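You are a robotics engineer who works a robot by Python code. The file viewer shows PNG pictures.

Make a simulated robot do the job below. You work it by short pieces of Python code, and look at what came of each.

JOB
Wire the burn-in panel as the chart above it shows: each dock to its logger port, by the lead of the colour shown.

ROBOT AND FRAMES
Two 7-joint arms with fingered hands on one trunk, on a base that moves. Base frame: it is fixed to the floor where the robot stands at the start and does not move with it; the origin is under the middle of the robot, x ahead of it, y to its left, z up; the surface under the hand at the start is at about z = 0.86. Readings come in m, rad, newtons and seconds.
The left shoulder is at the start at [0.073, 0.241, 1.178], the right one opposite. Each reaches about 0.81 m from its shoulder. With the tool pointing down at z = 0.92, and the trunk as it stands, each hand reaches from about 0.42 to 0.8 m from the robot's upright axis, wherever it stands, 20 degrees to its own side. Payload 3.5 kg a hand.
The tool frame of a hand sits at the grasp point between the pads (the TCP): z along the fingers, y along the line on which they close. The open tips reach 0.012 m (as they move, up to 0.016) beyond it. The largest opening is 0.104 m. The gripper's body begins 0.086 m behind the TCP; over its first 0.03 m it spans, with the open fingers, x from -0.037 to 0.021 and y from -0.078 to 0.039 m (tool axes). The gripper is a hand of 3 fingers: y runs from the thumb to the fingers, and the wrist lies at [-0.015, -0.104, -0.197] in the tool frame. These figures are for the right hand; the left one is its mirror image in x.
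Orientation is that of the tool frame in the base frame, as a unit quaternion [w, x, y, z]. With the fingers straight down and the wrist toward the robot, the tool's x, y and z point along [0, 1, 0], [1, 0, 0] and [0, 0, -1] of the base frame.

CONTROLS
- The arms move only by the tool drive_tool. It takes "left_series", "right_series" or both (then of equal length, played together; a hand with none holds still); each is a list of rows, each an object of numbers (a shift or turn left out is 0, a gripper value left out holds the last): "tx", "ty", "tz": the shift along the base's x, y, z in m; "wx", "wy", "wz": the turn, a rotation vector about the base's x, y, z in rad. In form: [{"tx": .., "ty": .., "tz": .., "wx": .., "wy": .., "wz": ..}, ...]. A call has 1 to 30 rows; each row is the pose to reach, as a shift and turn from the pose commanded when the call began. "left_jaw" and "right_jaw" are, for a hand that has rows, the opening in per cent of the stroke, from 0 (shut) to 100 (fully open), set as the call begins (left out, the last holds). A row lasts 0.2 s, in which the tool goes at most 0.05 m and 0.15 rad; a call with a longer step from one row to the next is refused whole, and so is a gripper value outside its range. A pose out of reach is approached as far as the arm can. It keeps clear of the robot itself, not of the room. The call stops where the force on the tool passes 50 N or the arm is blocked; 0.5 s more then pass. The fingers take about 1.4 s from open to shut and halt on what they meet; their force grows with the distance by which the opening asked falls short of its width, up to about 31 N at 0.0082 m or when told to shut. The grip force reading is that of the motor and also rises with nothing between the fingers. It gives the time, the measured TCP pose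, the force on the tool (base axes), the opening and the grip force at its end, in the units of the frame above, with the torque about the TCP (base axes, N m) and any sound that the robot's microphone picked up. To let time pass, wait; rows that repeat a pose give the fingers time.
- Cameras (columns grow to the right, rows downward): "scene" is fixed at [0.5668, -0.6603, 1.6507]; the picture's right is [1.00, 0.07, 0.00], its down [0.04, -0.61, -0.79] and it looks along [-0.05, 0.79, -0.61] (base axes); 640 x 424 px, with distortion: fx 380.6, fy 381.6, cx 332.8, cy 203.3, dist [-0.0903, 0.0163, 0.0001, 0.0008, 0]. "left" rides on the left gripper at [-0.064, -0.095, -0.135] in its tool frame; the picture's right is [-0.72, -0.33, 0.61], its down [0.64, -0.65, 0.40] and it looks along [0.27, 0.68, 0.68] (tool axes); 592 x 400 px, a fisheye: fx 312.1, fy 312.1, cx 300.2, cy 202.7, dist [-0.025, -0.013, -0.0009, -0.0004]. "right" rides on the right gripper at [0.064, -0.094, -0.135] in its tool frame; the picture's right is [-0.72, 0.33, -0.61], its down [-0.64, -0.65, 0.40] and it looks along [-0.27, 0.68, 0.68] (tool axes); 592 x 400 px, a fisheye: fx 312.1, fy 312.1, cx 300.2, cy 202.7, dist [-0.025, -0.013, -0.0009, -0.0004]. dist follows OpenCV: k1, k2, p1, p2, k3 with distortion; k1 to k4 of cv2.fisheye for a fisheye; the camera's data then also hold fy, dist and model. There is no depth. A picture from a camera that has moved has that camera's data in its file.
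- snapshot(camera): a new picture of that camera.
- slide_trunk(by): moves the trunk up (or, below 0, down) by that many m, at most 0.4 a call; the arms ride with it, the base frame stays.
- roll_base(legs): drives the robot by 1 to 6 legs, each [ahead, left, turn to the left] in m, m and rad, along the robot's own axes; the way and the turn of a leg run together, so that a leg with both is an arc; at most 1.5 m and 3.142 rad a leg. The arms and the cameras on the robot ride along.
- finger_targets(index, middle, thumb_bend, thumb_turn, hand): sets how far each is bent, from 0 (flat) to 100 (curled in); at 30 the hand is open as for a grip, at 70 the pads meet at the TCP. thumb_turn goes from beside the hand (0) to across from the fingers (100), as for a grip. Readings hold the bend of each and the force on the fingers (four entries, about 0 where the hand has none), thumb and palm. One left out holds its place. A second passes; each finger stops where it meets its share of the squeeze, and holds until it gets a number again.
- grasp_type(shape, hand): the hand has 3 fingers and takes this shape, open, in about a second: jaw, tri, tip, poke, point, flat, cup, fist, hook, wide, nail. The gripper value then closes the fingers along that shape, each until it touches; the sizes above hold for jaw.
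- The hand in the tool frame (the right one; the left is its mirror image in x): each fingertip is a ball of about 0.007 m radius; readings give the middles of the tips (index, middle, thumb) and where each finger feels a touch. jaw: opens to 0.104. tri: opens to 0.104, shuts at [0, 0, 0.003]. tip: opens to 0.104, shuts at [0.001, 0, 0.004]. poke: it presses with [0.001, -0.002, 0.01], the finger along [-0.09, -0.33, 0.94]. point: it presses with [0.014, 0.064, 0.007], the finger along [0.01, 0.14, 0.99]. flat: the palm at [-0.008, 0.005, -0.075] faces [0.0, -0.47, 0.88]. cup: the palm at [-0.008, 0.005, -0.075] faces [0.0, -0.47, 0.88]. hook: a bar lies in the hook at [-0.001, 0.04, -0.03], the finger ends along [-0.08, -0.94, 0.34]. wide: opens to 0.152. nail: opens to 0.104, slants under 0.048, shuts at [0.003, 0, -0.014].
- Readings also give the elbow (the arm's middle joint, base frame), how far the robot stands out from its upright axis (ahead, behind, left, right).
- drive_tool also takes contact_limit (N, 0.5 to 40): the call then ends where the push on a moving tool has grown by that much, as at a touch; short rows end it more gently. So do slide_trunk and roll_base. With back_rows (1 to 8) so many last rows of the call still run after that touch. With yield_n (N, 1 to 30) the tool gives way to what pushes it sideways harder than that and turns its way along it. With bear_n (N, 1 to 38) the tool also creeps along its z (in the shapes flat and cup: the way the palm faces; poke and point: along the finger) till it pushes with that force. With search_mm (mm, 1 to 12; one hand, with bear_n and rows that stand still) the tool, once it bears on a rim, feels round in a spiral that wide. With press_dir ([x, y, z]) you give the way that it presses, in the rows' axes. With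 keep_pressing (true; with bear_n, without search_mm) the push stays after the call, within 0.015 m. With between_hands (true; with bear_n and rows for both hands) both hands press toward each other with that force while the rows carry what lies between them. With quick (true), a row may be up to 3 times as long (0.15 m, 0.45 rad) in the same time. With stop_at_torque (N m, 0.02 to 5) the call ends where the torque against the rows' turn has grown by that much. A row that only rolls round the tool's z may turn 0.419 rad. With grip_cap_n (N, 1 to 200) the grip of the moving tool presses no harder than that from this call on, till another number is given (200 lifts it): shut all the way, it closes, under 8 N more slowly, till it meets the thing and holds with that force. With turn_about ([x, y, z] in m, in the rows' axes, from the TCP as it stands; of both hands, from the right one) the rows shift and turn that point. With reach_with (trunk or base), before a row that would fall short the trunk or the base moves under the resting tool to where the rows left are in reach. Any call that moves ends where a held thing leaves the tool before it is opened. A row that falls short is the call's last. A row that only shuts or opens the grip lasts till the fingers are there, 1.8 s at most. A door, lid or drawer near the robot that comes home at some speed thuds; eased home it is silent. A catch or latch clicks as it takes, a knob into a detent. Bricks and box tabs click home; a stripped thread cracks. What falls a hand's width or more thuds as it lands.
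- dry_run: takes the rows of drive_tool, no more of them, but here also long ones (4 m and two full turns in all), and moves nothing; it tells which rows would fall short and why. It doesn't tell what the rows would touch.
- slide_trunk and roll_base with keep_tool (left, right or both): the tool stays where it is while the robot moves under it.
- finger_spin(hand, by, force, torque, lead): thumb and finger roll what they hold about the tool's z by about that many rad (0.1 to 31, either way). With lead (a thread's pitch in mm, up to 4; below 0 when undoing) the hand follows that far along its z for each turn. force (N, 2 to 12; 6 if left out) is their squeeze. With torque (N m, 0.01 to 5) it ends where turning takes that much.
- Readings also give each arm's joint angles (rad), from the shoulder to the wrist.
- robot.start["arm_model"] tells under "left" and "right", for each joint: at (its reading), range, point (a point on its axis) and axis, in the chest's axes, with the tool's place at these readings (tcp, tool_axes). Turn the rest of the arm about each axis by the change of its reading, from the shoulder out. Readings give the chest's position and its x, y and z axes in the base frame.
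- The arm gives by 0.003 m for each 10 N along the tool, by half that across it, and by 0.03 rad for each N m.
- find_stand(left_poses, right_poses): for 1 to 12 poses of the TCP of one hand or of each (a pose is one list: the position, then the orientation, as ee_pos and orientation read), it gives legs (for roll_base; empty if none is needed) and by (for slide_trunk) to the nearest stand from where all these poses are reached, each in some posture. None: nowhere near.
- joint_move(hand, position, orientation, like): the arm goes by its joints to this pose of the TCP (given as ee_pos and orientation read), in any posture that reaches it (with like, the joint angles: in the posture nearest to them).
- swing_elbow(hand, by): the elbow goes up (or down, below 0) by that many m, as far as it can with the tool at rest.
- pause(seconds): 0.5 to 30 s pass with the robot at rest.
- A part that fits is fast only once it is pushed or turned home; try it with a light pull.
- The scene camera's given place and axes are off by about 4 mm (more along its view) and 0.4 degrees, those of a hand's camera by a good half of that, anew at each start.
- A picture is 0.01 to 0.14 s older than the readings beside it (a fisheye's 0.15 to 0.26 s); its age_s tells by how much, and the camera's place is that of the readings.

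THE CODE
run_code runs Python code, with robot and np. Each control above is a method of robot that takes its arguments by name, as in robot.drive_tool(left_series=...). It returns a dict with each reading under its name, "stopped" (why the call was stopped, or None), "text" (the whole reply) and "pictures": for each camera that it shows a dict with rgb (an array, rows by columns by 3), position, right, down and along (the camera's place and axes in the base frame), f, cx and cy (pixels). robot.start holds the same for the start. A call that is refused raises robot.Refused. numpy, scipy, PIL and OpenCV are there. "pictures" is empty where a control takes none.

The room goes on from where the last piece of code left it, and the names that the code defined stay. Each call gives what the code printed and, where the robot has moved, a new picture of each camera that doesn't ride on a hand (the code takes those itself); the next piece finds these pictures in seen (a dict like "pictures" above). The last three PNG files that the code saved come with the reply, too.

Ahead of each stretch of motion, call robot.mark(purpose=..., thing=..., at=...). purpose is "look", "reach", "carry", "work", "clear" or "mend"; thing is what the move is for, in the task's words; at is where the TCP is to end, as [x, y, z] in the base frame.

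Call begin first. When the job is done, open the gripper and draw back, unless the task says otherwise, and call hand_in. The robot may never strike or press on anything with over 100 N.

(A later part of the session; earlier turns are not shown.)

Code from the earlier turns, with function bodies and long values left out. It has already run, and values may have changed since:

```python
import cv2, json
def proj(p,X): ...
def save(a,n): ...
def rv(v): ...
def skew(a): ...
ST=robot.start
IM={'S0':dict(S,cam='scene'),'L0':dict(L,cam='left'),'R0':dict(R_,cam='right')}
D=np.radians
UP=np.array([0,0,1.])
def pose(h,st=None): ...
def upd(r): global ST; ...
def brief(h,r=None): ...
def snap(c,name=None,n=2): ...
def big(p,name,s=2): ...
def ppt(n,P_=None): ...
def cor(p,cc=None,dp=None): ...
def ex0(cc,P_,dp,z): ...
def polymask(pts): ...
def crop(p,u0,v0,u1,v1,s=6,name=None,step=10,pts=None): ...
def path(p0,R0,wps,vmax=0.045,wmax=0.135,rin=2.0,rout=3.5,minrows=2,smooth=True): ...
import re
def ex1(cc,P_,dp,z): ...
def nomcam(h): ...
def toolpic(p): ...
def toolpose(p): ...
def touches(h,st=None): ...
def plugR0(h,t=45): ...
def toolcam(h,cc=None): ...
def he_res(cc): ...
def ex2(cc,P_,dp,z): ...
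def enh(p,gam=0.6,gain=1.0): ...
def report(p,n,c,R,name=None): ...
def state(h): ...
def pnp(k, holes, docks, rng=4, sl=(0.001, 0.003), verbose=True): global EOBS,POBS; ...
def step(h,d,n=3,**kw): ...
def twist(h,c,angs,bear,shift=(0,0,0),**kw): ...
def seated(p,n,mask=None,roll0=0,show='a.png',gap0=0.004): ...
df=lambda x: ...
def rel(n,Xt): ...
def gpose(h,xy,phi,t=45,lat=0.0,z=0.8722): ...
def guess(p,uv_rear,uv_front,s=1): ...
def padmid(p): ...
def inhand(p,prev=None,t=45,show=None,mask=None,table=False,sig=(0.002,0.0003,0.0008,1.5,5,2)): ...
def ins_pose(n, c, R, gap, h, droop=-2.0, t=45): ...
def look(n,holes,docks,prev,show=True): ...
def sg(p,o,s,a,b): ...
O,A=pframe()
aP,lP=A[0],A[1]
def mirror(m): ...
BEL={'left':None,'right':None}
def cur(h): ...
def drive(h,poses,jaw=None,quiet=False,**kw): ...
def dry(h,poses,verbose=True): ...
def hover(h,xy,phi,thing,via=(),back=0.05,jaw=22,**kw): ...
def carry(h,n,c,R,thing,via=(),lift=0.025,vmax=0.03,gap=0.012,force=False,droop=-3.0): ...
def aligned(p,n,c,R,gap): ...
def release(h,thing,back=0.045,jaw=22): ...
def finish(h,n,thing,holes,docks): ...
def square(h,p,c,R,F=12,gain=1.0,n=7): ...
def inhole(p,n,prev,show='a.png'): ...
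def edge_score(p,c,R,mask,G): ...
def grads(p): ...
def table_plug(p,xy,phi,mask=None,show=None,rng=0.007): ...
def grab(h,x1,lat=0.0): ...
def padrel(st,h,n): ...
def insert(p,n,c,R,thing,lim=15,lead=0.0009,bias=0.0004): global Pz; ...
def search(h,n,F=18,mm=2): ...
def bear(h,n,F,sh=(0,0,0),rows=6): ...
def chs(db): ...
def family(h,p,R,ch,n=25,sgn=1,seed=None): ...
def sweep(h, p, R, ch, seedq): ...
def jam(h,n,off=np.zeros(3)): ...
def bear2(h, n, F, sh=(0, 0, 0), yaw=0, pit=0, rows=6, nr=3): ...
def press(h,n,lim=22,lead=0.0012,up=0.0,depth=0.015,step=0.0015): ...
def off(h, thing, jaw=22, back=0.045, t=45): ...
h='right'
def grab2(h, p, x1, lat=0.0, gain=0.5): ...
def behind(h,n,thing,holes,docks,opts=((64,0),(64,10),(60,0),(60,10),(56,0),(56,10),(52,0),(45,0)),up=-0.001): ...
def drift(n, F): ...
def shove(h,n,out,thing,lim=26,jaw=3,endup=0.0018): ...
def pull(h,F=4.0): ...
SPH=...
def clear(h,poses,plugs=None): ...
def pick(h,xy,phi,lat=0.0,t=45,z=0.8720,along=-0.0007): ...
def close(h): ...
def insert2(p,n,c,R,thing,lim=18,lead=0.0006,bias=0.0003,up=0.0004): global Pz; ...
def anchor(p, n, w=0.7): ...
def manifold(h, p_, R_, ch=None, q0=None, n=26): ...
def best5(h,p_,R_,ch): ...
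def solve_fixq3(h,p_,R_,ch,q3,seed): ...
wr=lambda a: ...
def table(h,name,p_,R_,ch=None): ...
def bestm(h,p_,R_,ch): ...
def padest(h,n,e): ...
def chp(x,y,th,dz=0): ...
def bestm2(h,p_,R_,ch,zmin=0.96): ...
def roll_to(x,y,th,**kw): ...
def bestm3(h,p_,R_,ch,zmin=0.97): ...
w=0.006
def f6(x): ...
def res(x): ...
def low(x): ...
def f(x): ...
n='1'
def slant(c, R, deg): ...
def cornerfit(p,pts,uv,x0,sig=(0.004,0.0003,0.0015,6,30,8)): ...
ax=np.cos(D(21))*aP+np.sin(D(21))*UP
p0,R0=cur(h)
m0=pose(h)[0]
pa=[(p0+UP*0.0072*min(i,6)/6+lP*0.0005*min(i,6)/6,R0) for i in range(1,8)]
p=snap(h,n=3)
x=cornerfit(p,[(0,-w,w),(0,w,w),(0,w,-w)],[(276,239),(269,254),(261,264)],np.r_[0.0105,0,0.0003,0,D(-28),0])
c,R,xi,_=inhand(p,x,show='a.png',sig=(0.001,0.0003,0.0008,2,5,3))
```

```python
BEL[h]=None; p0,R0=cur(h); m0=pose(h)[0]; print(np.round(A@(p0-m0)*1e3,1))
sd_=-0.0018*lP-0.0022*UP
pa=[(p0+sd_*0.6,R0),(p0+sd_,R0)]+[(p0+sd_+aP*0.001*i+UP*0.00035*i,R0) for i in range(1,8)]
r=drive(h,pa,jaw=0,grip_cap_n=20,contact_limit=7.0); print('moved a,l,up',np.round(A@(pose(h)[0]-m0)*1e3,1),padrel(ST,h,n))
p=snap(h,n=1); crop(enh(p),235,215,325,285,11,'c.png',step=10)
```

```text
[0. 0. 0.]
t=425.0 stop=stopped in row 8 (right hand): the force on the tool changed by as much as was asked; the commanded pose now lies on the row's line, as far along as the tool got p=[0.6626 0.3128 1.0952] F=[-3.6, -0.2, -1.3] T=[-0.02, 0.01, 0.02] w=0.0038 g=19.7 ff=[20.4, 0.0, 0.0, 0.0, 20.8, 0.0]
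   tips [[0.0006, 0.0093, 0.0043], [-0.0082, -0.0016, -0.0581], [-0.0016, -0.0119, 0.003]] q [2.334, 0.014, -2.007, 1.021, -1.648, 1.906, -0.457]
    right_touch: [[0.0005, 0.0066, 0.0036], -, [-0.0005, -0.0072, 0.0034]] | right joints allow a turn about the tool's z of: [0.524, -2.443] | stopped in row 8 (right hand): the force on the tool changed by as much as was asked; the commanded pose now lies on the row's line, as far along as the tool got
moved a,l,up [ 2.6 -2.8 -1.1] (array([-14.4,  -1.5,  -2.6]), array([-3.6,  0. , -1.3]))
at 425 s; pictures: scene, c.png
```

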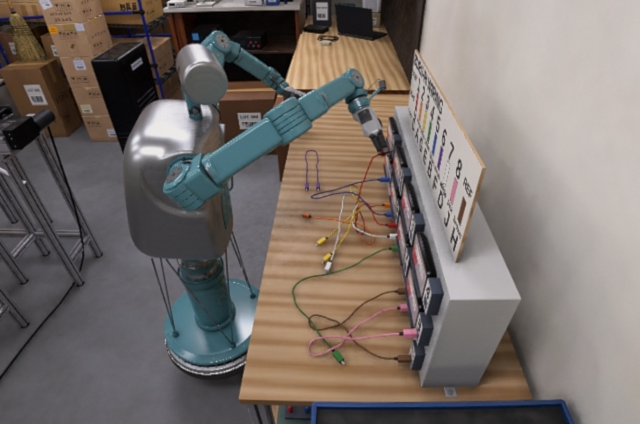

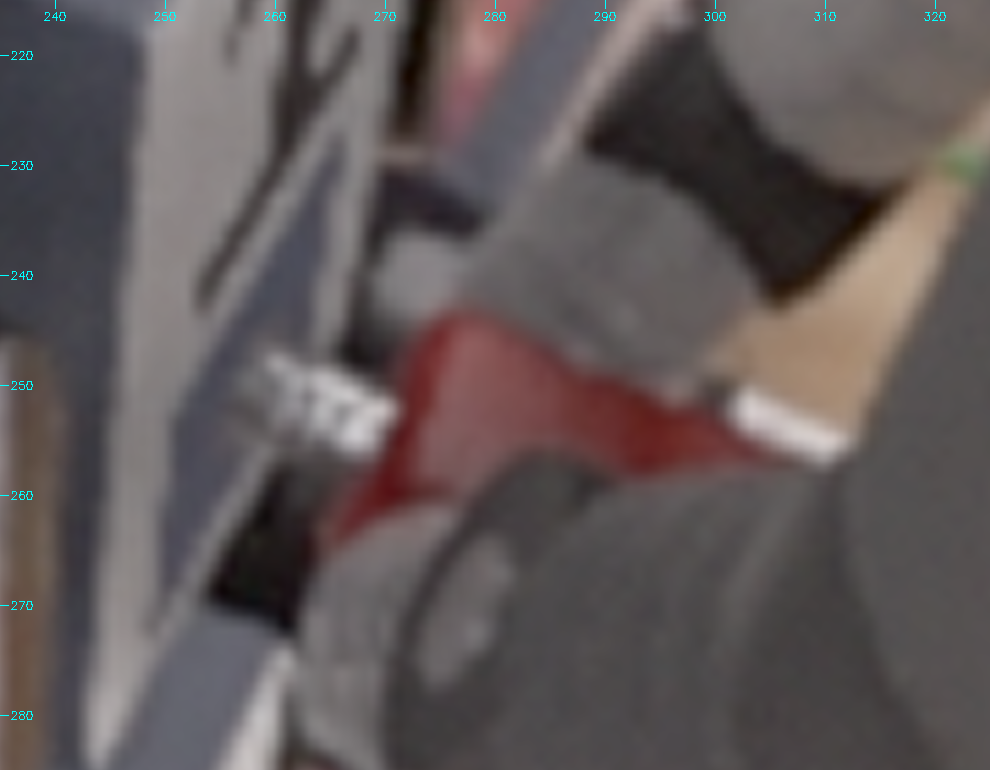

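```python
p=snap(h,n=3); pnp(p['name'],[],['1','2'],rng=5,sl=(0.002,0.005))
x=cornerfit(p,[(0,-w,w),(0,w,w),(0,w,-w)],[(277,243),(271,257.5),(263,266)],np.r_[0.0075,0,-0.001,0,D(-28),0])
c,R,xi,_=inhand(p,x,show='a.png',sig=(0.001,0.0003,0.0008,2,5,3)); report(p,n,c,R,'b.png')
p0,R0=cur(h); m=ppt(n)
for pit in (6,10,14):
    Rw=rv(D(pit)*lP); P_=m+Rw@(p0-m); ps=[(P_,Rw@R0),(P_+0.007*aP,Rw@R0)]
    print(pit,'t',np.degrees(np.arccos(-(Rw@R0)[2,2])).round(1)); dry(h,ps)
    C_=ps[1][0]+SPH[:,:3]@ps[1][1].T; print(np.round(np.c_[-(C_-m)@aP-SPH[:,3],(C_-m)@lP,C_[:,2]]*1e3).T)
print(SPH)
```

```text
pnp R173 holes [] edges 39 rms 1.50 slack [-0.   0.4  1.2 -0.8 -1.   1.9]
[ 7.8 -0.  -1.5] [  2.  -32.7   2.4] [ 0.9 -1.3 -0.4  0.3 -0.5  1.   0.1 -0.1 -0.3  0.3 -0.2  0.3]
in hand: mm [ 8.23 -0.09 -1.15] deg [  3.3 -22.6   2.2] sd [0.11 0.27 0.37] [0.8 0.9 3. ] rms 0.96 n 19 tip(a,l,up) [19.1  1.8  3. ]
tip - socket (a,l,up) mm [ 2.05 -0.22 -1.61] yaw,elev deg [3.6 7.2] | vision tool - reading mm [-1.3  0.1 -0.1]
6 t 23.6
every row is in reach
[[  -1.    4.    8.   24.   18.   39.   26.   49.   32.   45.   52.  -17.   -1.    9.   15.]
 [ -20.  -32.  -41.  -40.  -31.  -29.  -12.  -13.   20.   60.  105.   96.   17.   38.   49.]
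 [1094. 1109. 1131. 1130. 1170. 1163. 1191. 1181. 1199. 1228. 1269. 1244. 1094. 1128. 1164.]]
10 t 19.6
every row is in reach
[[  -1.    3.    6.   22.   13.   34.   19.   43.   25.   36.   40.  -27.   -1.    7.   10.]
 [ -20.  -32.  -41.  -40.  -31.  -29.  -12.  -13.   20.   60.  105.   96.   17.   38.   49.]
 [1095. 1110. 1133. 1133. 1172. 1167. 1194. 1186. 1203. 1234. 1276. 1244. 1095. 1130. 1167.]]
14 t 15.6
every row is in reach
[[  -1.    2.    3.   19.    7.   29.   12.   36.   17.   26.   27.  -38.   -1.    4.    5.]
 [ -20.  -32.  -41.  -40.  -31.  -29.  -12.  -13.   20.   60.  105.   96.   17.   38.   49.]
 [1096. 1111. 1135. 1135. 1174. 1171. 1197. 1190. 1207. 1239. 1282. 1244. 1096. 1132. 1170.]]
[[ 0.     0.018  0.004  0.008]
 [ 0.     0.03  -0.012  0.009]
 [ 0.003  0.04  -0.035  0.011]
 [-0.012  0.038 -0.04   0.011]
 [ 0.008  0.03  -0.075  0.013]
 [-0.015  0.028 -0.078  0.014]
 [ 0.005  0.012 -0.1    0.018]
 [-0.02   0.012 -0.1    0.018]
 [-0.008 -0.02  -0.115  0.03 ]
 [-0.012 -0.06  -0.15   0.035]
 [-0.015 -0.104 -0.197  0.05 ]
 [ 0.064 -0.094 -0.135  0.022]
 [ 0.    -0.019  0.003  0.009]
 [ 0.    -0.04  -0.035  0.014]
 [ 0.    -0.05  -0.075  0.024]]
at 425 s; pictures: scene, a.png, b.png
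```

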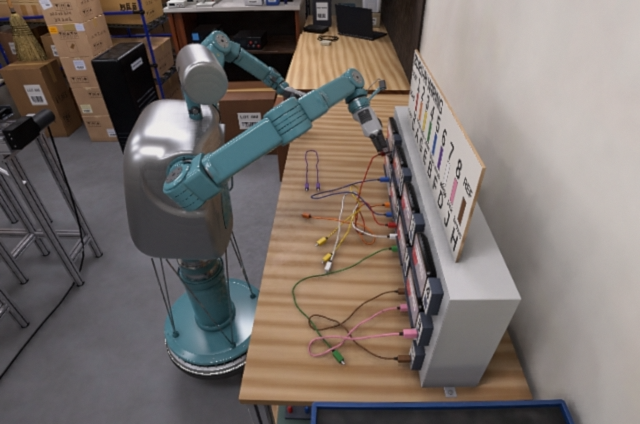

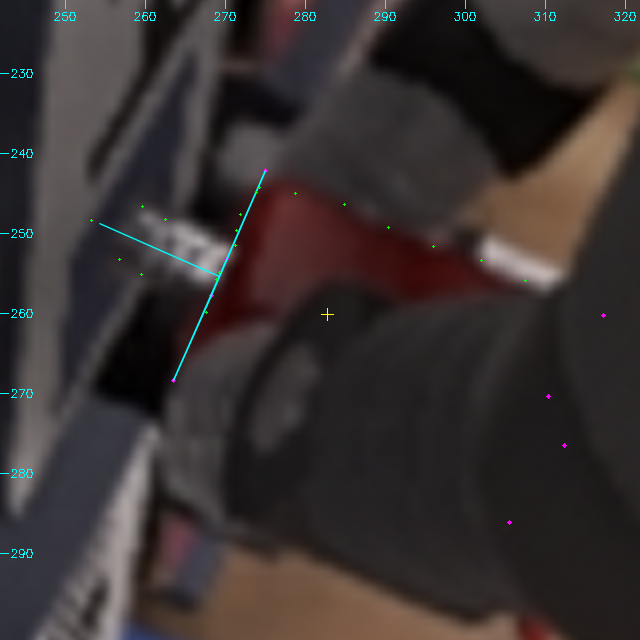

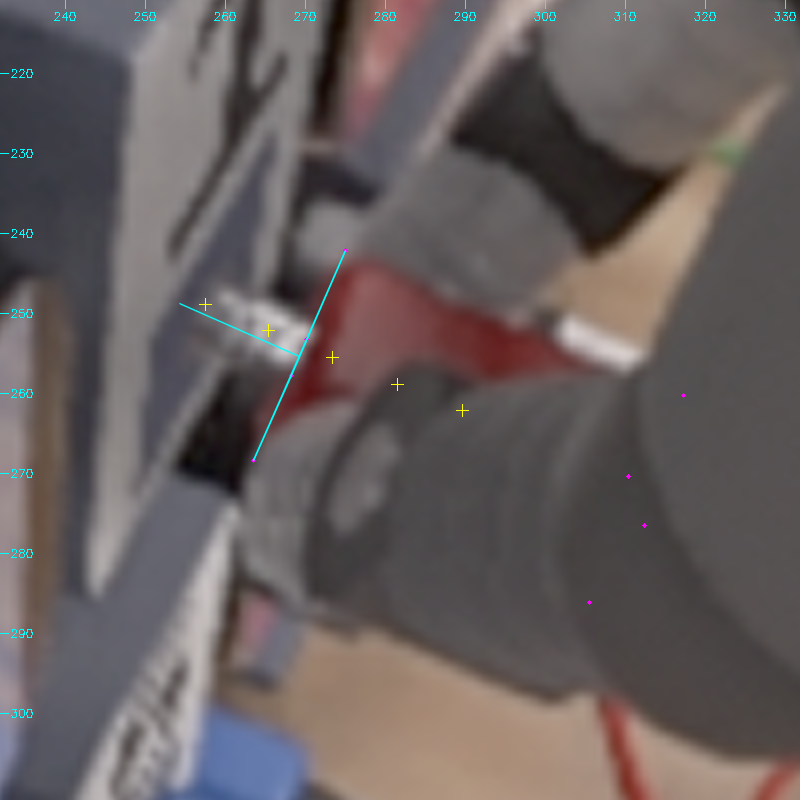

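```python
p0,R0=cur(h); m=ppt(n); m0=pose(h)[0]; pa=[]
for i in range(1,8):
    f_=min(i,3)/3; Rw=rv((D(-3)*UP+D(4)*lP)*f_); pa.append((m+Rw@(p0-m),Rw@R0))
r=drive(h,pa,jaw=0,grip_cap_n=28,bear_n=11,press_dir=aP.tolist()); print('moved a,l,up',np.round(A@(pose(h)[0]-m0)*1e3,1),padrel(ST,h,n),re.findall('heard.*',r['text']))
p=snap(h,n=1); crop(enh(p),235,215,325,285,11,'c.png',step=10)
```

```text
t=426.8 stop=None p=[0.6626 0.3133 1.0962] F=[-10.9, -0.5, -2.4] T=[-0.03, 0.06, 0.01] w=0.0035 g=28.2 ff=[28.5, 0.0, 0.0, 0.0, 29.0, 0.1]
   tips [[0.0006, 0.0093, 0.0043], [-0.0082, -0.0016, -0.0581], [-0.0013, -0.0117, 0.0032]] q [2.293, -0.068, -2.014, 0.808, -1.625, 1.957, -0.571]
    left_mean force: [0.07, -0.12, 0.16] | right_mean force: [-8.64, -1.28, -2.24] | right_touch: [[0.0003, 0.0057, 0.0037], -, [-0.0006, -0.0068, 0.0033]] | right joints allow a turn about the tool's z of: [0.175, -2.443]
moved a,l,up [0.  0.5 1. ] (array([-14.5,  -1. ,  -1.8]), array([-10.9,   0.2,  -2.4])) []
at 427 s; pictures: scene, c.png
```

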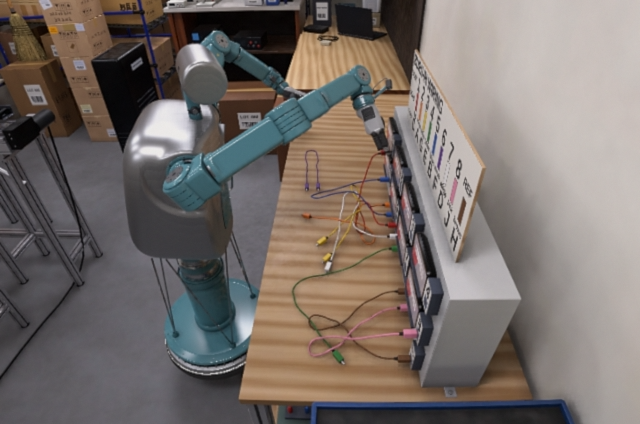

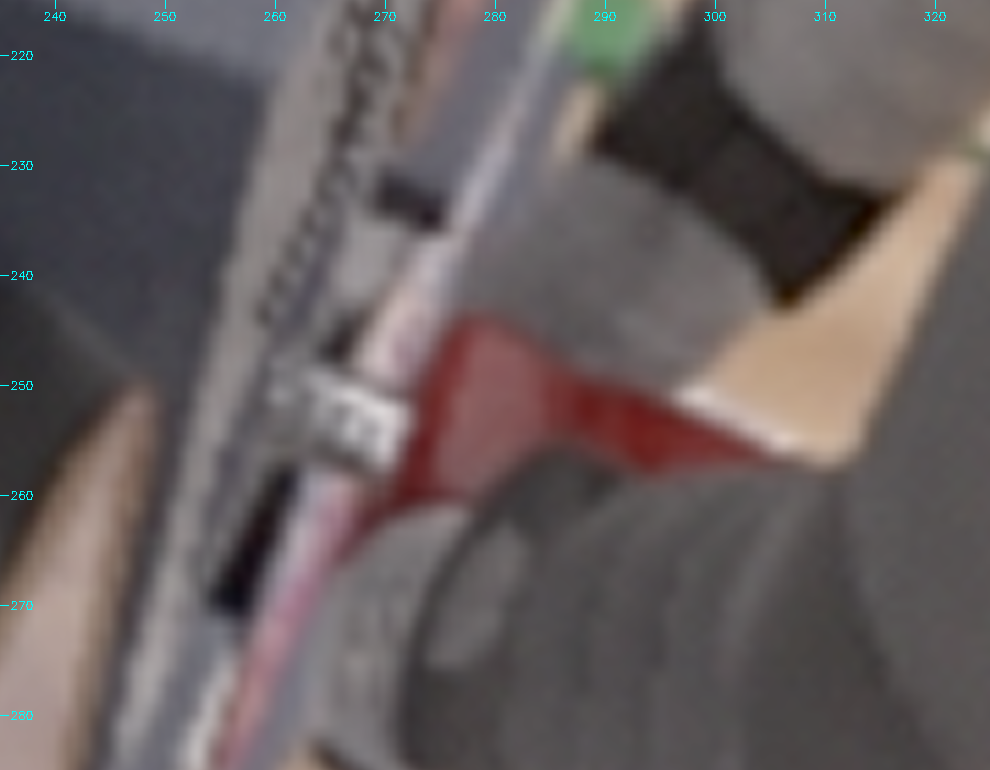

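```python
p0,R0=cur(h); m0=pose(h)[0]; d=0.002*UP+0.0007*lP
pa=[(p0,R0),(p0,R0)]+[(p0+d*min(i,3)/3,R0) for i in range(1,7)]
r=drive(h,pa,bear_n=3.5,press_dir=aP.tolist()); print('moved a,l,up',np.round(A@(pose(h)[0]-m0)*1e3,1),padrel(ST,h,n),re.findall('heard.*',r['text']))
p=snap(h,n=2); crop(enh(p),235,215,325,285,11,'c.png',step=10)
```

```text
t=428.6 stop=None p=[0.6629 0.3141 1.0975] F=[-5.1, 0.6, -5.0] T=[0.0, 0.02, 0.01] w=0.0035 g=28.6 ff=[28.1, 0.1, 0.0, 0.1, 28.4, 0.0]
   tips [[0.0006, 0.0093, 0.0043], [-0.0082, -0.0016, -0.0581], [-0.0003, -0.012, 0.0035]] q [2.299, -0.063, -2.012, 0.824, -1.623, 1.96, -0.56]
    left_mean force: [-0.34, 0.22, 0.21] | right_mean force: [-4.61, -0.21, -4.55] | right_touch: [[0.0014, 0.0063, 0.0043], -, [0.0, -0.0069, 0.003]] | right joints allow a turn about the tool's z of: [0.175, -2.618]
moved a,l,up [0.3 0.8 1.3] (array([-13.5,  -0.3,  -0.3]), array([-5.1,  0.9, -5. ])) []
at 429 s; pictures: scene, c.png
```

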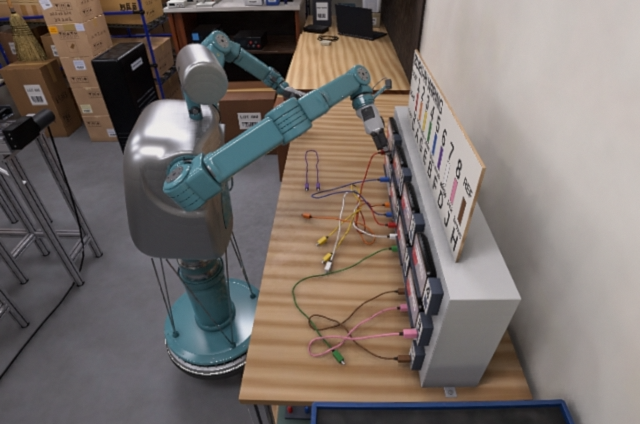

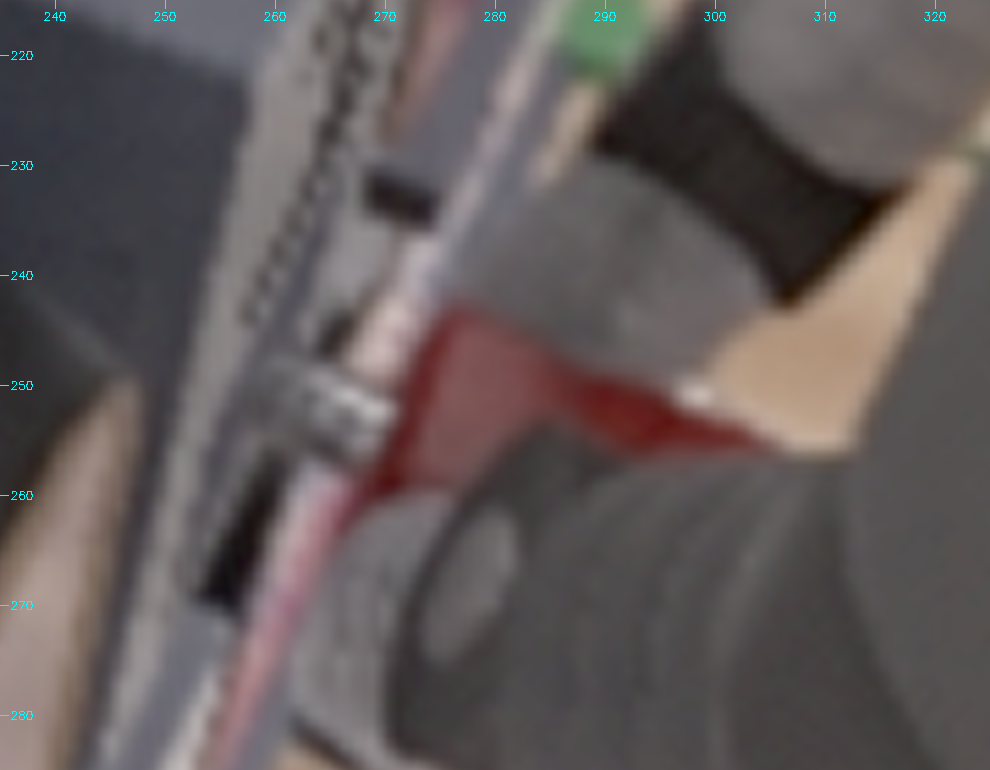

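```python
Fs=[];Ts=[]
for i in range(12):
    r=robot.snapshot(camera='right')
    if 'right_contact_force' not in r: print(r.keys()); break
    Fs.append(r['right_contact_force']); Ts.append(r['right_wrist_torque'])
if Fs:
    Fs=np.array(Fs);Ts=np.array(Ts); print(r['t'],A@Fs.mean(0),Fs.std(0),A@Ts.mean(0),Ts.std(0))
jam(h,n); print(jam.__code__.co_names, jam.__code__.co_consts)
p=snap(h,n=6); crop(enh(p),240,225,300,280,18,'c.png',step=5)
s=snap('scene',n=4); crop(s,330,125,410,255,8,'b.png')
```

```text
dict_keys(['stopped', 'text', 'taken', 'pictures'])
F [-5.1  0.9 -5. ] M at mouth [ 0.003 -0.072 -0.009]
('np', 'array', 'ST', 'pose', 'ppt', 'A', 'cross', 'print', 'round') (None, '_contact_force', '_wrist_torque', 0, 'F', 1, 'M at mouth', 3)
at 429 s; pictures: c.png, b.png
```

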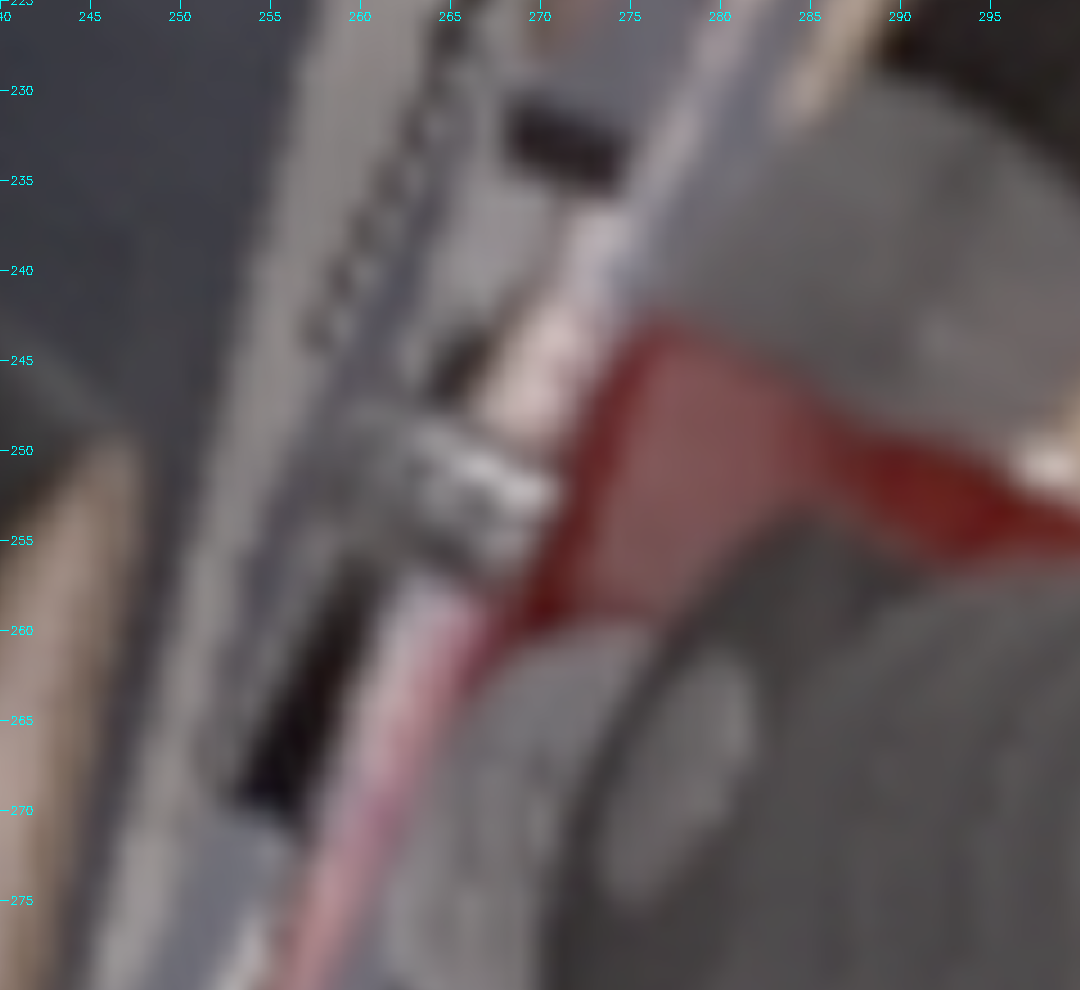

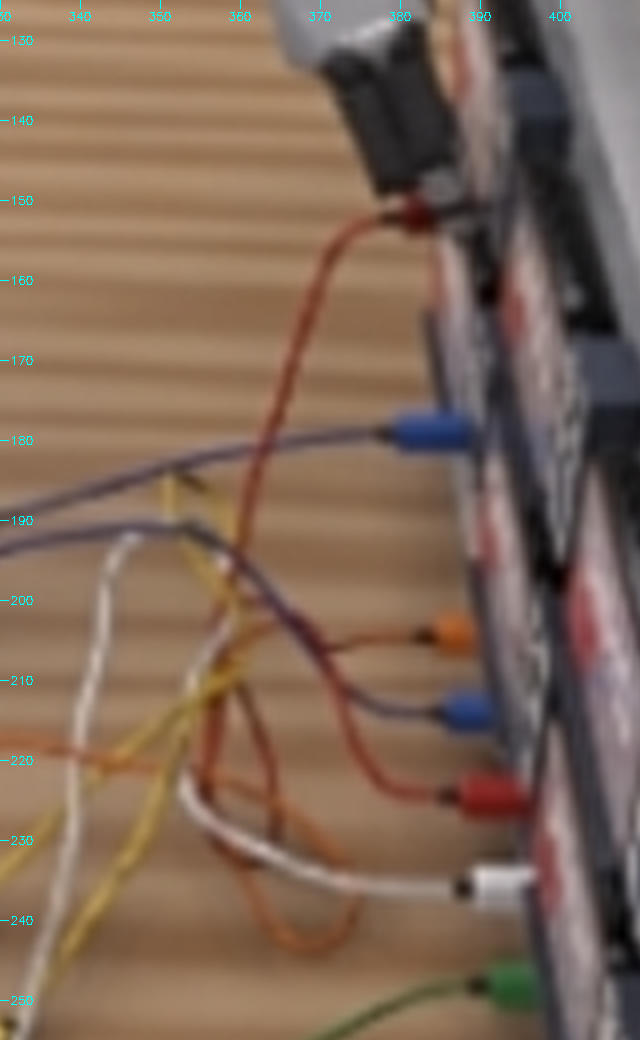

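```python
p0,R0=cur(h); m0=pose(h)[0]; d=-0.0048*UP
pa=[(p0+d*min(i,5)/5,R0) for i in range(1,9)]
r=drive(h,pa,bear_n=3.0,press_dir=aP.tolist()); print('moved a,l,up',np.round(A@(pose(h)[0]-m0)*1e3,1),padrel(ST,h,n),re.findall('heard.*',r['text'])); jam(h,n)
p=snap(h,n=2); crop(enh(p),235,215,325,285,11,'c.png',step=10)
```

```text
t=430.4 stop=None p=[0.6618 0.313  1.0957] F=[-3.4, -0.1, 1.0] T=[-0.03, 0.03, 0.02] w=0.0037 g=28.1 ff=[29.0, 0.0, 0.0, 0.1, 29.5, 0.1]
   tips [[0.0006, 0.0093, 0.0043], [-0.0082, -0.0016, -0.0581], [0.001, -0.0125, 0.0024]] q [2.299, -0.058, -2.011, 0.84, -1.625, 1.957, -0.546]
    left_mean force: [-0.36, -0.04, 0.01] | right_mean force: [-2.67, 0.06, 1.22] | right_touch: [[0.0012, 0.006, 0.0039], -, [0.0008, -0.0069, 0.003]] | right joints allow a turn about the tool's z of: [0.349, -2.618]
moved a,l,up [-1.2 -1.  -1.8] (array([-14.3,  -1.1,  -1.6]), array([-3.4,  0.1,  1. ])) []
F [-3.4  0.1  1. ] M at mouth [-0.03   0.045  0.011]
at 430 s; pictures: scene, c.png
```

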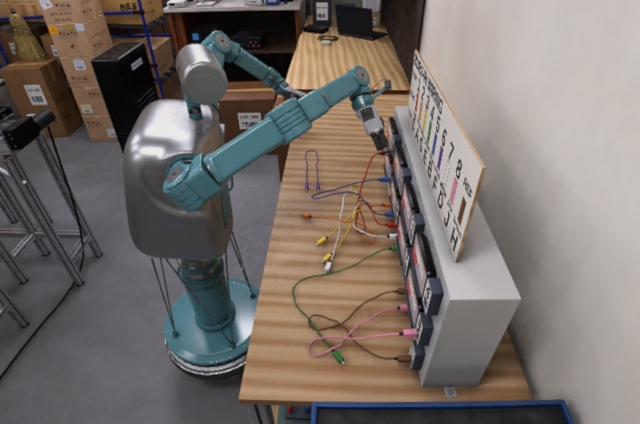

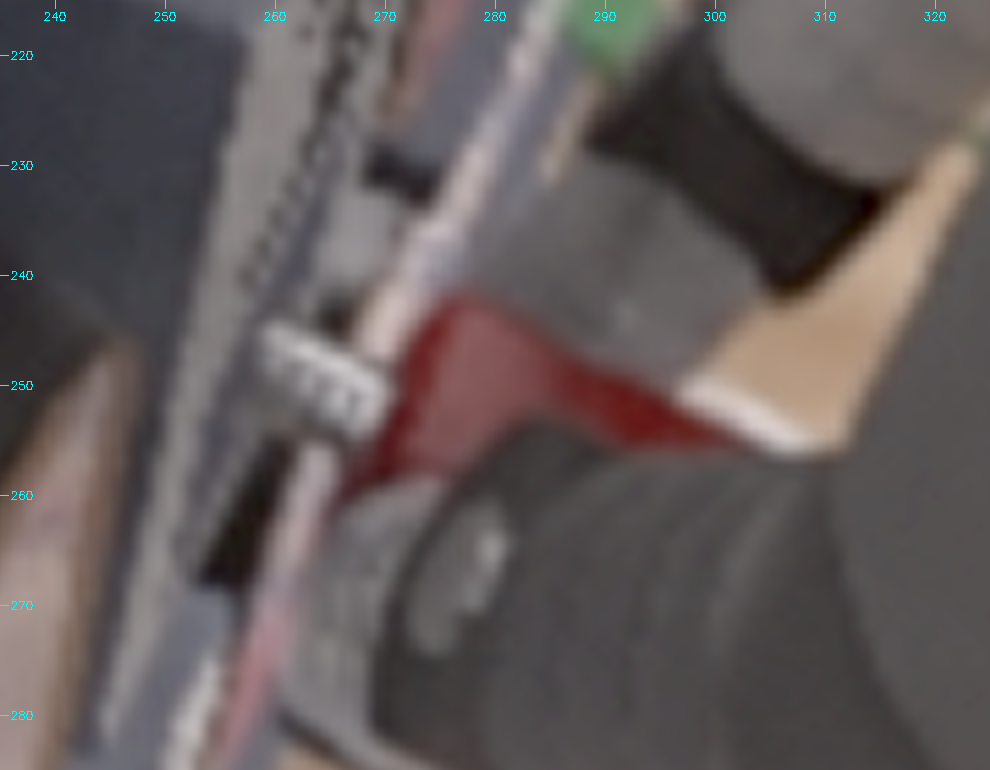

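```python
p0,R0=cur(h); m0=pose(h)[0]; d=-0.0016*lP
pa=[(p0-0.002*aP,R0),(p0-0.003*aP+0.5*d,R0),(p0-0.003*aP+d,R0),(p0-0.003*aP+d,R0)]
r=drive(h,pa); print('moved a,l,up',np.round(A@(pose(h)[0]-m0)*1e3,1),padrel(ST,h,n))
p=snap(h,n=1); crop(enh(p),240,225,300,280,18,'b.png',step=5)
pa=[(p0+d+aP*(-0.003+0.0012*i),R0) for i in range(1,11)]
r=drive(h,pa,contact_limit=7.0); print('moved a,l,up',np.round(A@(pose(h)[0]-m0)*1e3,1),padrel(ST,h,n),re.findall('heard.*',r['text'])); jam(h,n)
p=snap(h,n=2); crop(enh(p),240,225,300,280,18,'c.png',step=5)
```

```text
t=431.3 stop=None p=[0.6597 0.3142 1.0938] F=[0.3, 2.6, 0.6] T=[-0.04, -0.08, 0.07] w=0.0039 g=28.5 ff=[26.9, 0.1, 0.0, 0.1, 29.8, 0.1]
   tips [[0.0006, 0.0093, 0.0043], [-0.0082, -0.0016, -0.0581], [0.0018, -0.0122, 0.0027]] q [2.274, -0.035, -1.948, 0.873, -1.682, 1.986, -0.527]
    right_touch: [[0.0017, 0.0048, 0.0047], -, [0.0025, -0.0085, 0.0024]] | right joints allow a turn about the tool's z of: [0.349, -2.618]
moved a,l,up [-2.   1.3 -1.9] (array([-15.6,   0.7,  -3.3]), array([0.5, 2.6, 0.6]))
t=432.9 stop=stopped in row 6 (right hand): the force on the tool changed by as much as was asked; the commanded pose now lies on the row's line, as far along as the tool got p=[0.6605 0.3146 1.0937] F=[-3.6, 1.9, -0.7] T=[-0.04, -0.02, 0.11] w=0.0037 g=28.1 ff=[27.2, 0.0, 0.0, 0.0, 29.5, 0.1]
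   tips [[0.0006, 0.0093, 0.0043], [-0.0082, -0.0016, -0.0581], [0.0011, -0.0117, 0.0029]] q [2.248, -0.03, -1.888, 0.857, -1.745, 2.009, -0.55]
    right_touch: [[0.0009, 0.0048, 0.0042], -, [0.0006, -0.0081, 0.003]] | right joints allow a turn about the tool's z of: [0.349, -2.618] | stopped in row 6 (right hand): the force on the tool changed by as much as was asked; the commanded pose now lies on the row's line, as far along as the tool got
moved a,l,up [-1.2  1.7 -2. ] (array([-15.5,   0.9,  -3.8]), array([-3.5,  2.1, -0.7])) []
F [-3.5  2.1 -0.7] M at mouth [-0.039 -0.027  0.071]
at 433 s; pictures: scene, b.png, c.png
```

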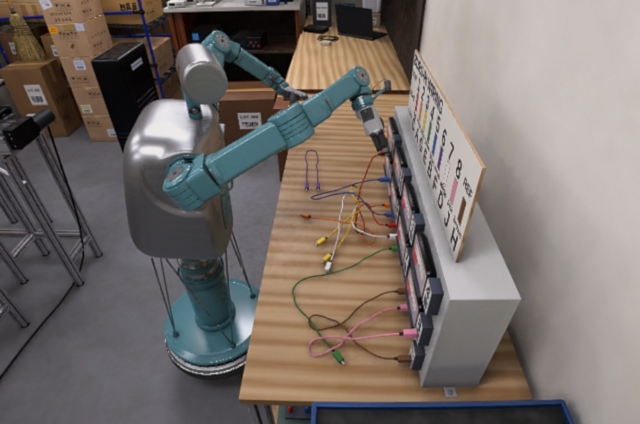

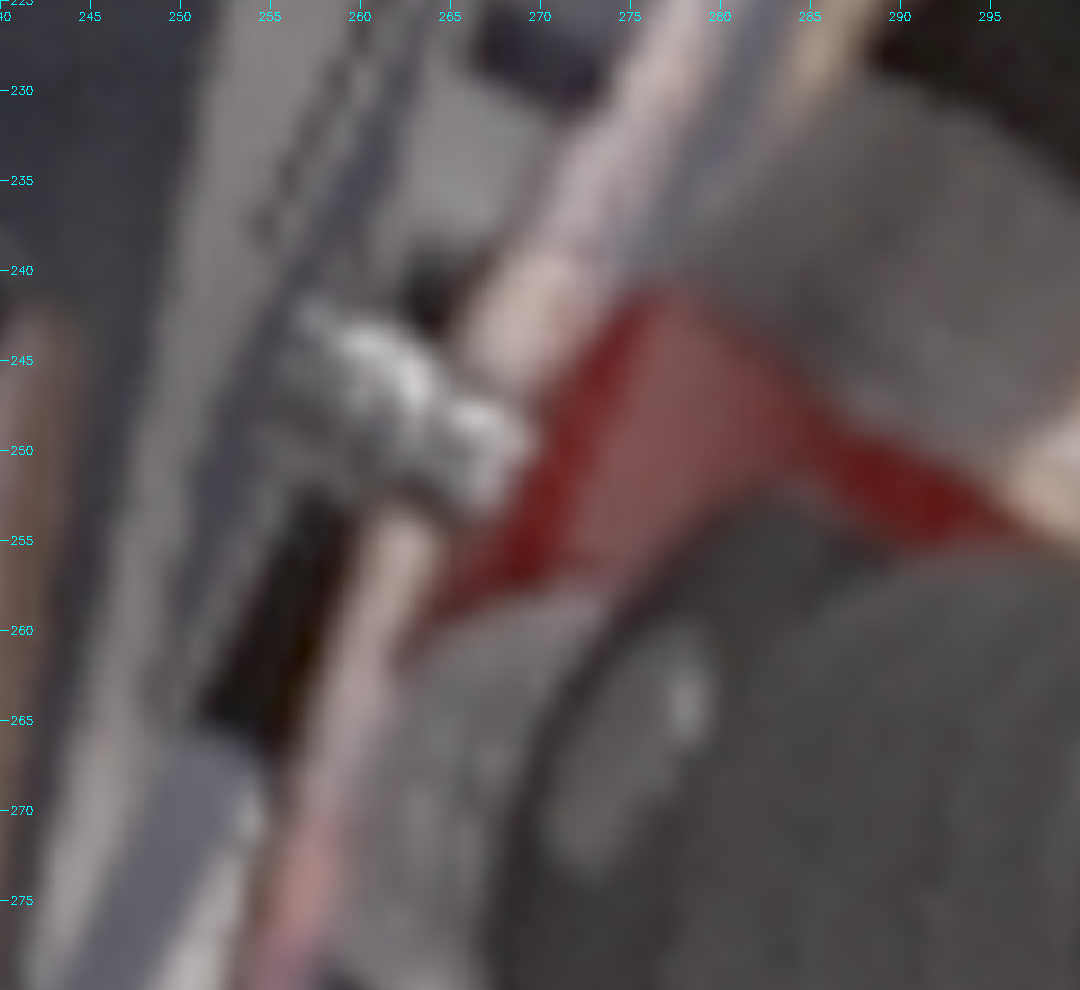

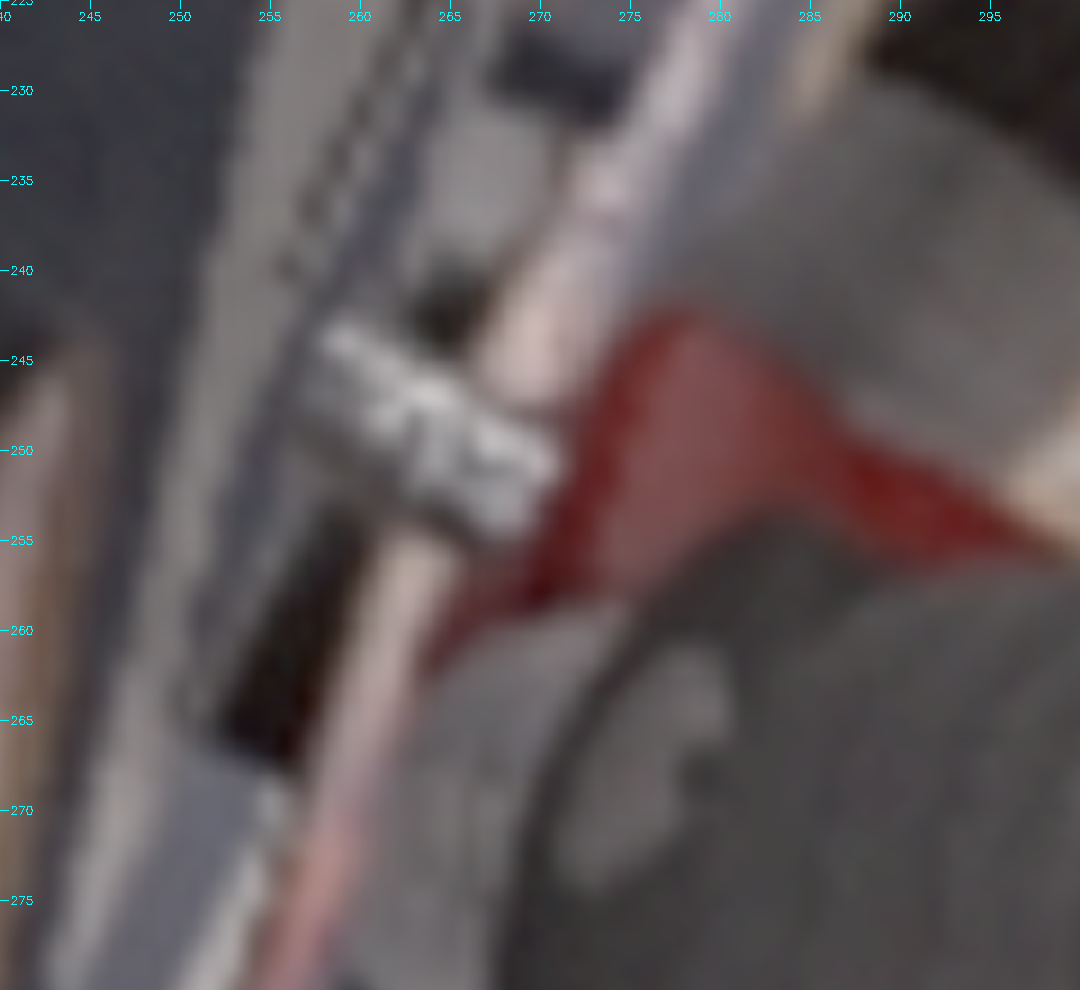

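```python
ims=[]
for k in ['R53','R54','R55','R74','R75','R76','R79','R80','R109','R110','R111','R142']:
    q_=IM[k]; a=cv2.resize(enh(q_)['rgb'][225:285,235:305],None,fx=4.5,fy=4.5,interpolation=cv2.INTER_CUBIC).astype(np.uint8).copy()
    cv2.putText(a,k+' %s'%(np.round(A@np.array(q_['st']['right_contact_force']))),(3,14),0,0.45,(0,255,255),1); ims.append(a)
save(np.vstack([np.hstack(ims[i:i+4]) for i in(0,4,8)]),'a.png')
```

```text
at 433 s; pictures: a.png
```

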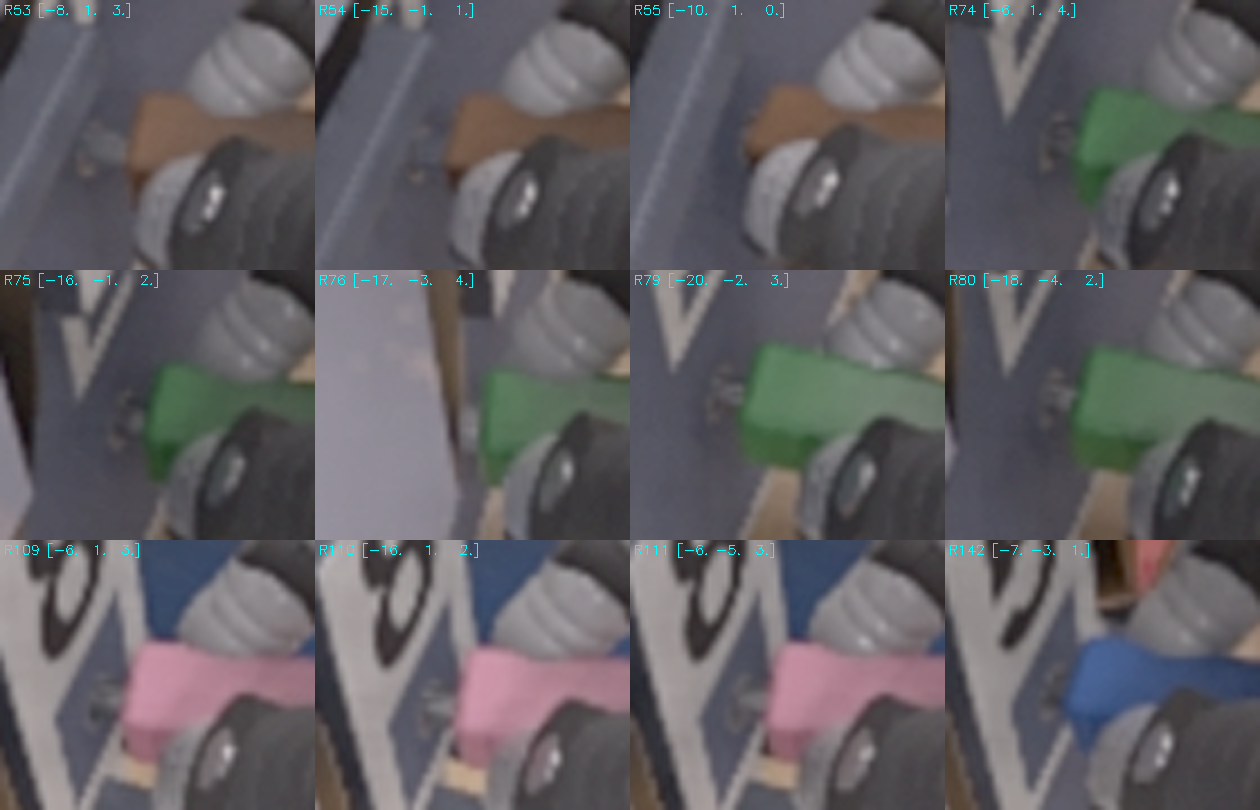

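```python
p0,R0=cur(h); m0=pose(h)[0]; d=0.0042*UP-0.0012*lP; pa=[(p0,R0),(p0,R0)]
for i in range(1,10):
    f_=min(i,4)/4; pa.append((p0+d*f_,rv(D(4.5)*f_*UP)@R0))
r=drive(h,pa,bear_n=11.0,press_dir=aP.tolist()); print('moved a,l,up',np.round(A@(pose(h)[0]-m0)*1e3,1),padrel(ST,h,n),re.findall('heard.*',r['text'])); jam(h,n)
p=snap(h,n=1); crop(enh(p),235,215,325,285,11,'c.png',step=10)
```

```text
t=435.5 stop=None p=[0.6639 0.3114 1.0979] F=[-10.7, -2.1, -4.0] T=[-0.02, 0.04, -0.02] w=0.0036 g=28.2 ff=[26.9, 0.0, 0.0, 0.1, 27.6, 0.0]
   tips [[0.0006, 0.0093, 0.0043], [-0.0082, -0.0016, -0.0581], [-0.0012, -0.0121, 0.0032]] q [2.264, 0.016, -1.881, 0.93, -1.752, 1.972, -0.583]
    left_mean force: [-0.06, 0.07, 0.16] | right_mean force: [-9.81, -1.89, -3.49] | right_touch: [[-0.0001, 0.0046, 0.004], -, [-0.001, -0.0083, 0.0027]] | right joints allow a turn about the tool's z of: [0.349, -2.443]
moved a,l,up [ 3.2 -3.4  4.2] (array([-13.6,  -2.2,  -0.1]), array([-10.8,  -1.5,  -4. ])) []
F [-10.8  -1.5  -4. ] M at mouth [ 0.002 -0.054 -0.039]
at 436 s; pictures: scene, c.png
```

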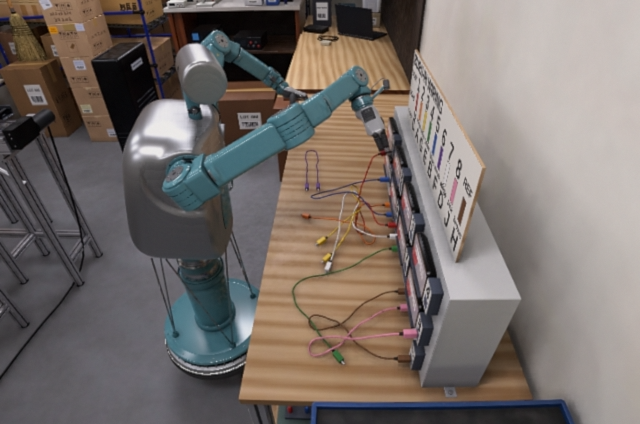

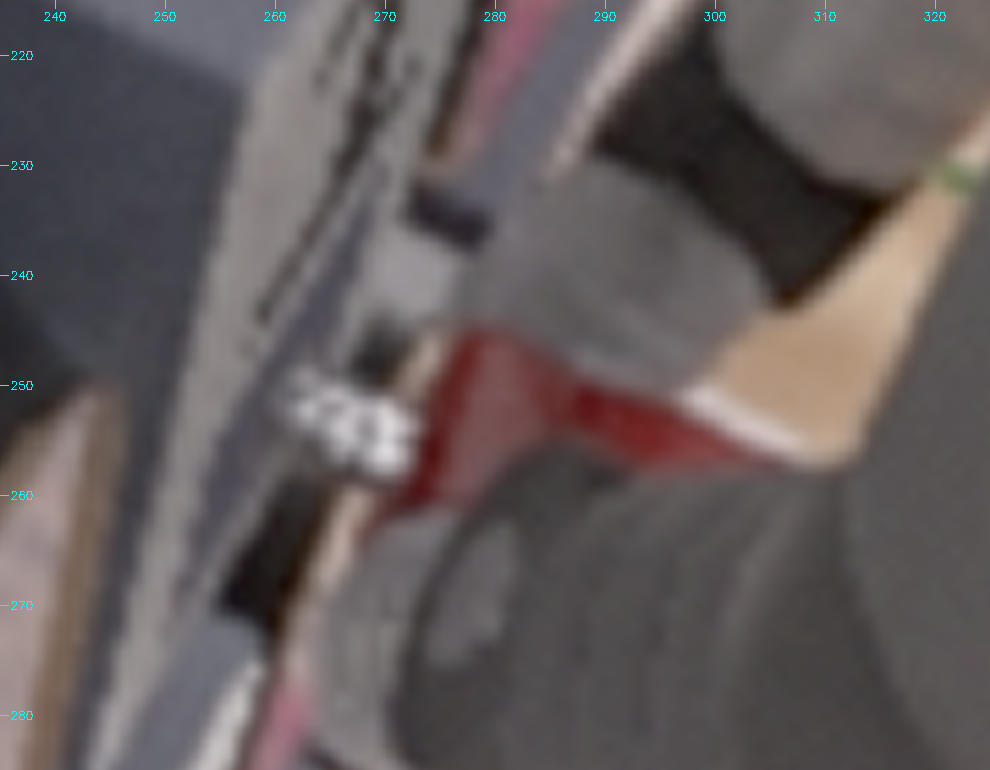

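```python
print(drift(n,8))
p0,R0=cur(h); m0=pose(h)[0]; d=-0.0016*UP+(0.0017-drift(n,8))*lP
pa=[(p0+d*min(i,2)/2,R0) for i in range(1,8)]
r=drive(h,pa,jaw=0,grip_cap_n=200,bear_n=19.0,press_dir=aP.tolist()); print('moved a,l,up',np.round(A@(pose(h)[0]-m0)*1e3,1),padrel(ST,h,n),re.findall('heard.*',r['text'])); jam(h,n)
p=snap(h,n=1); crop(enh(p),235,215,325,285,11,'c.png',step=10)
```

```text
8.885147869535055e-05
t=437.9 stop=None p=[0.6686 0.3109 1.0985] F=[-8.0, -4.7, -0.4] T=[0.04, -0.03, -0.02] w=0.0027 g=30.7 ff=[30.3, 0.0, 0.0, 0.0, 30.0, 0.0]
   tips [[0.001, 0.0094, 0.0035], [-0.0082, -0.0016, -0.0581], [-0.0081, -0.0091, 0.0021]] q [2.258, 0.003, -1.887, 0.894, -1.761, 1.965, -0.602]
    left_mean force: [-0.32, 0.19, 0.12] | right_mean force: [-14.44, -3.6, -1.91] | right_touch: [[-0.0002, 0.0059, 0.0044], -, [-0.0059, -0.0048, 0.0019]] | right joints allow a turn about the tool's z of: [0.349, -2.443]
moved a,l,up [ 4.7 -0.8  0.6] (array([-11.7,  -5. ,  -0.2]), array([-8.3, -4.2, -0.4])) []
F [-8.3 -4.2 -0.4] M at mouth [ 0.057 -0.069 -0.015]
at 439 s; pictures: scene, c.png
```

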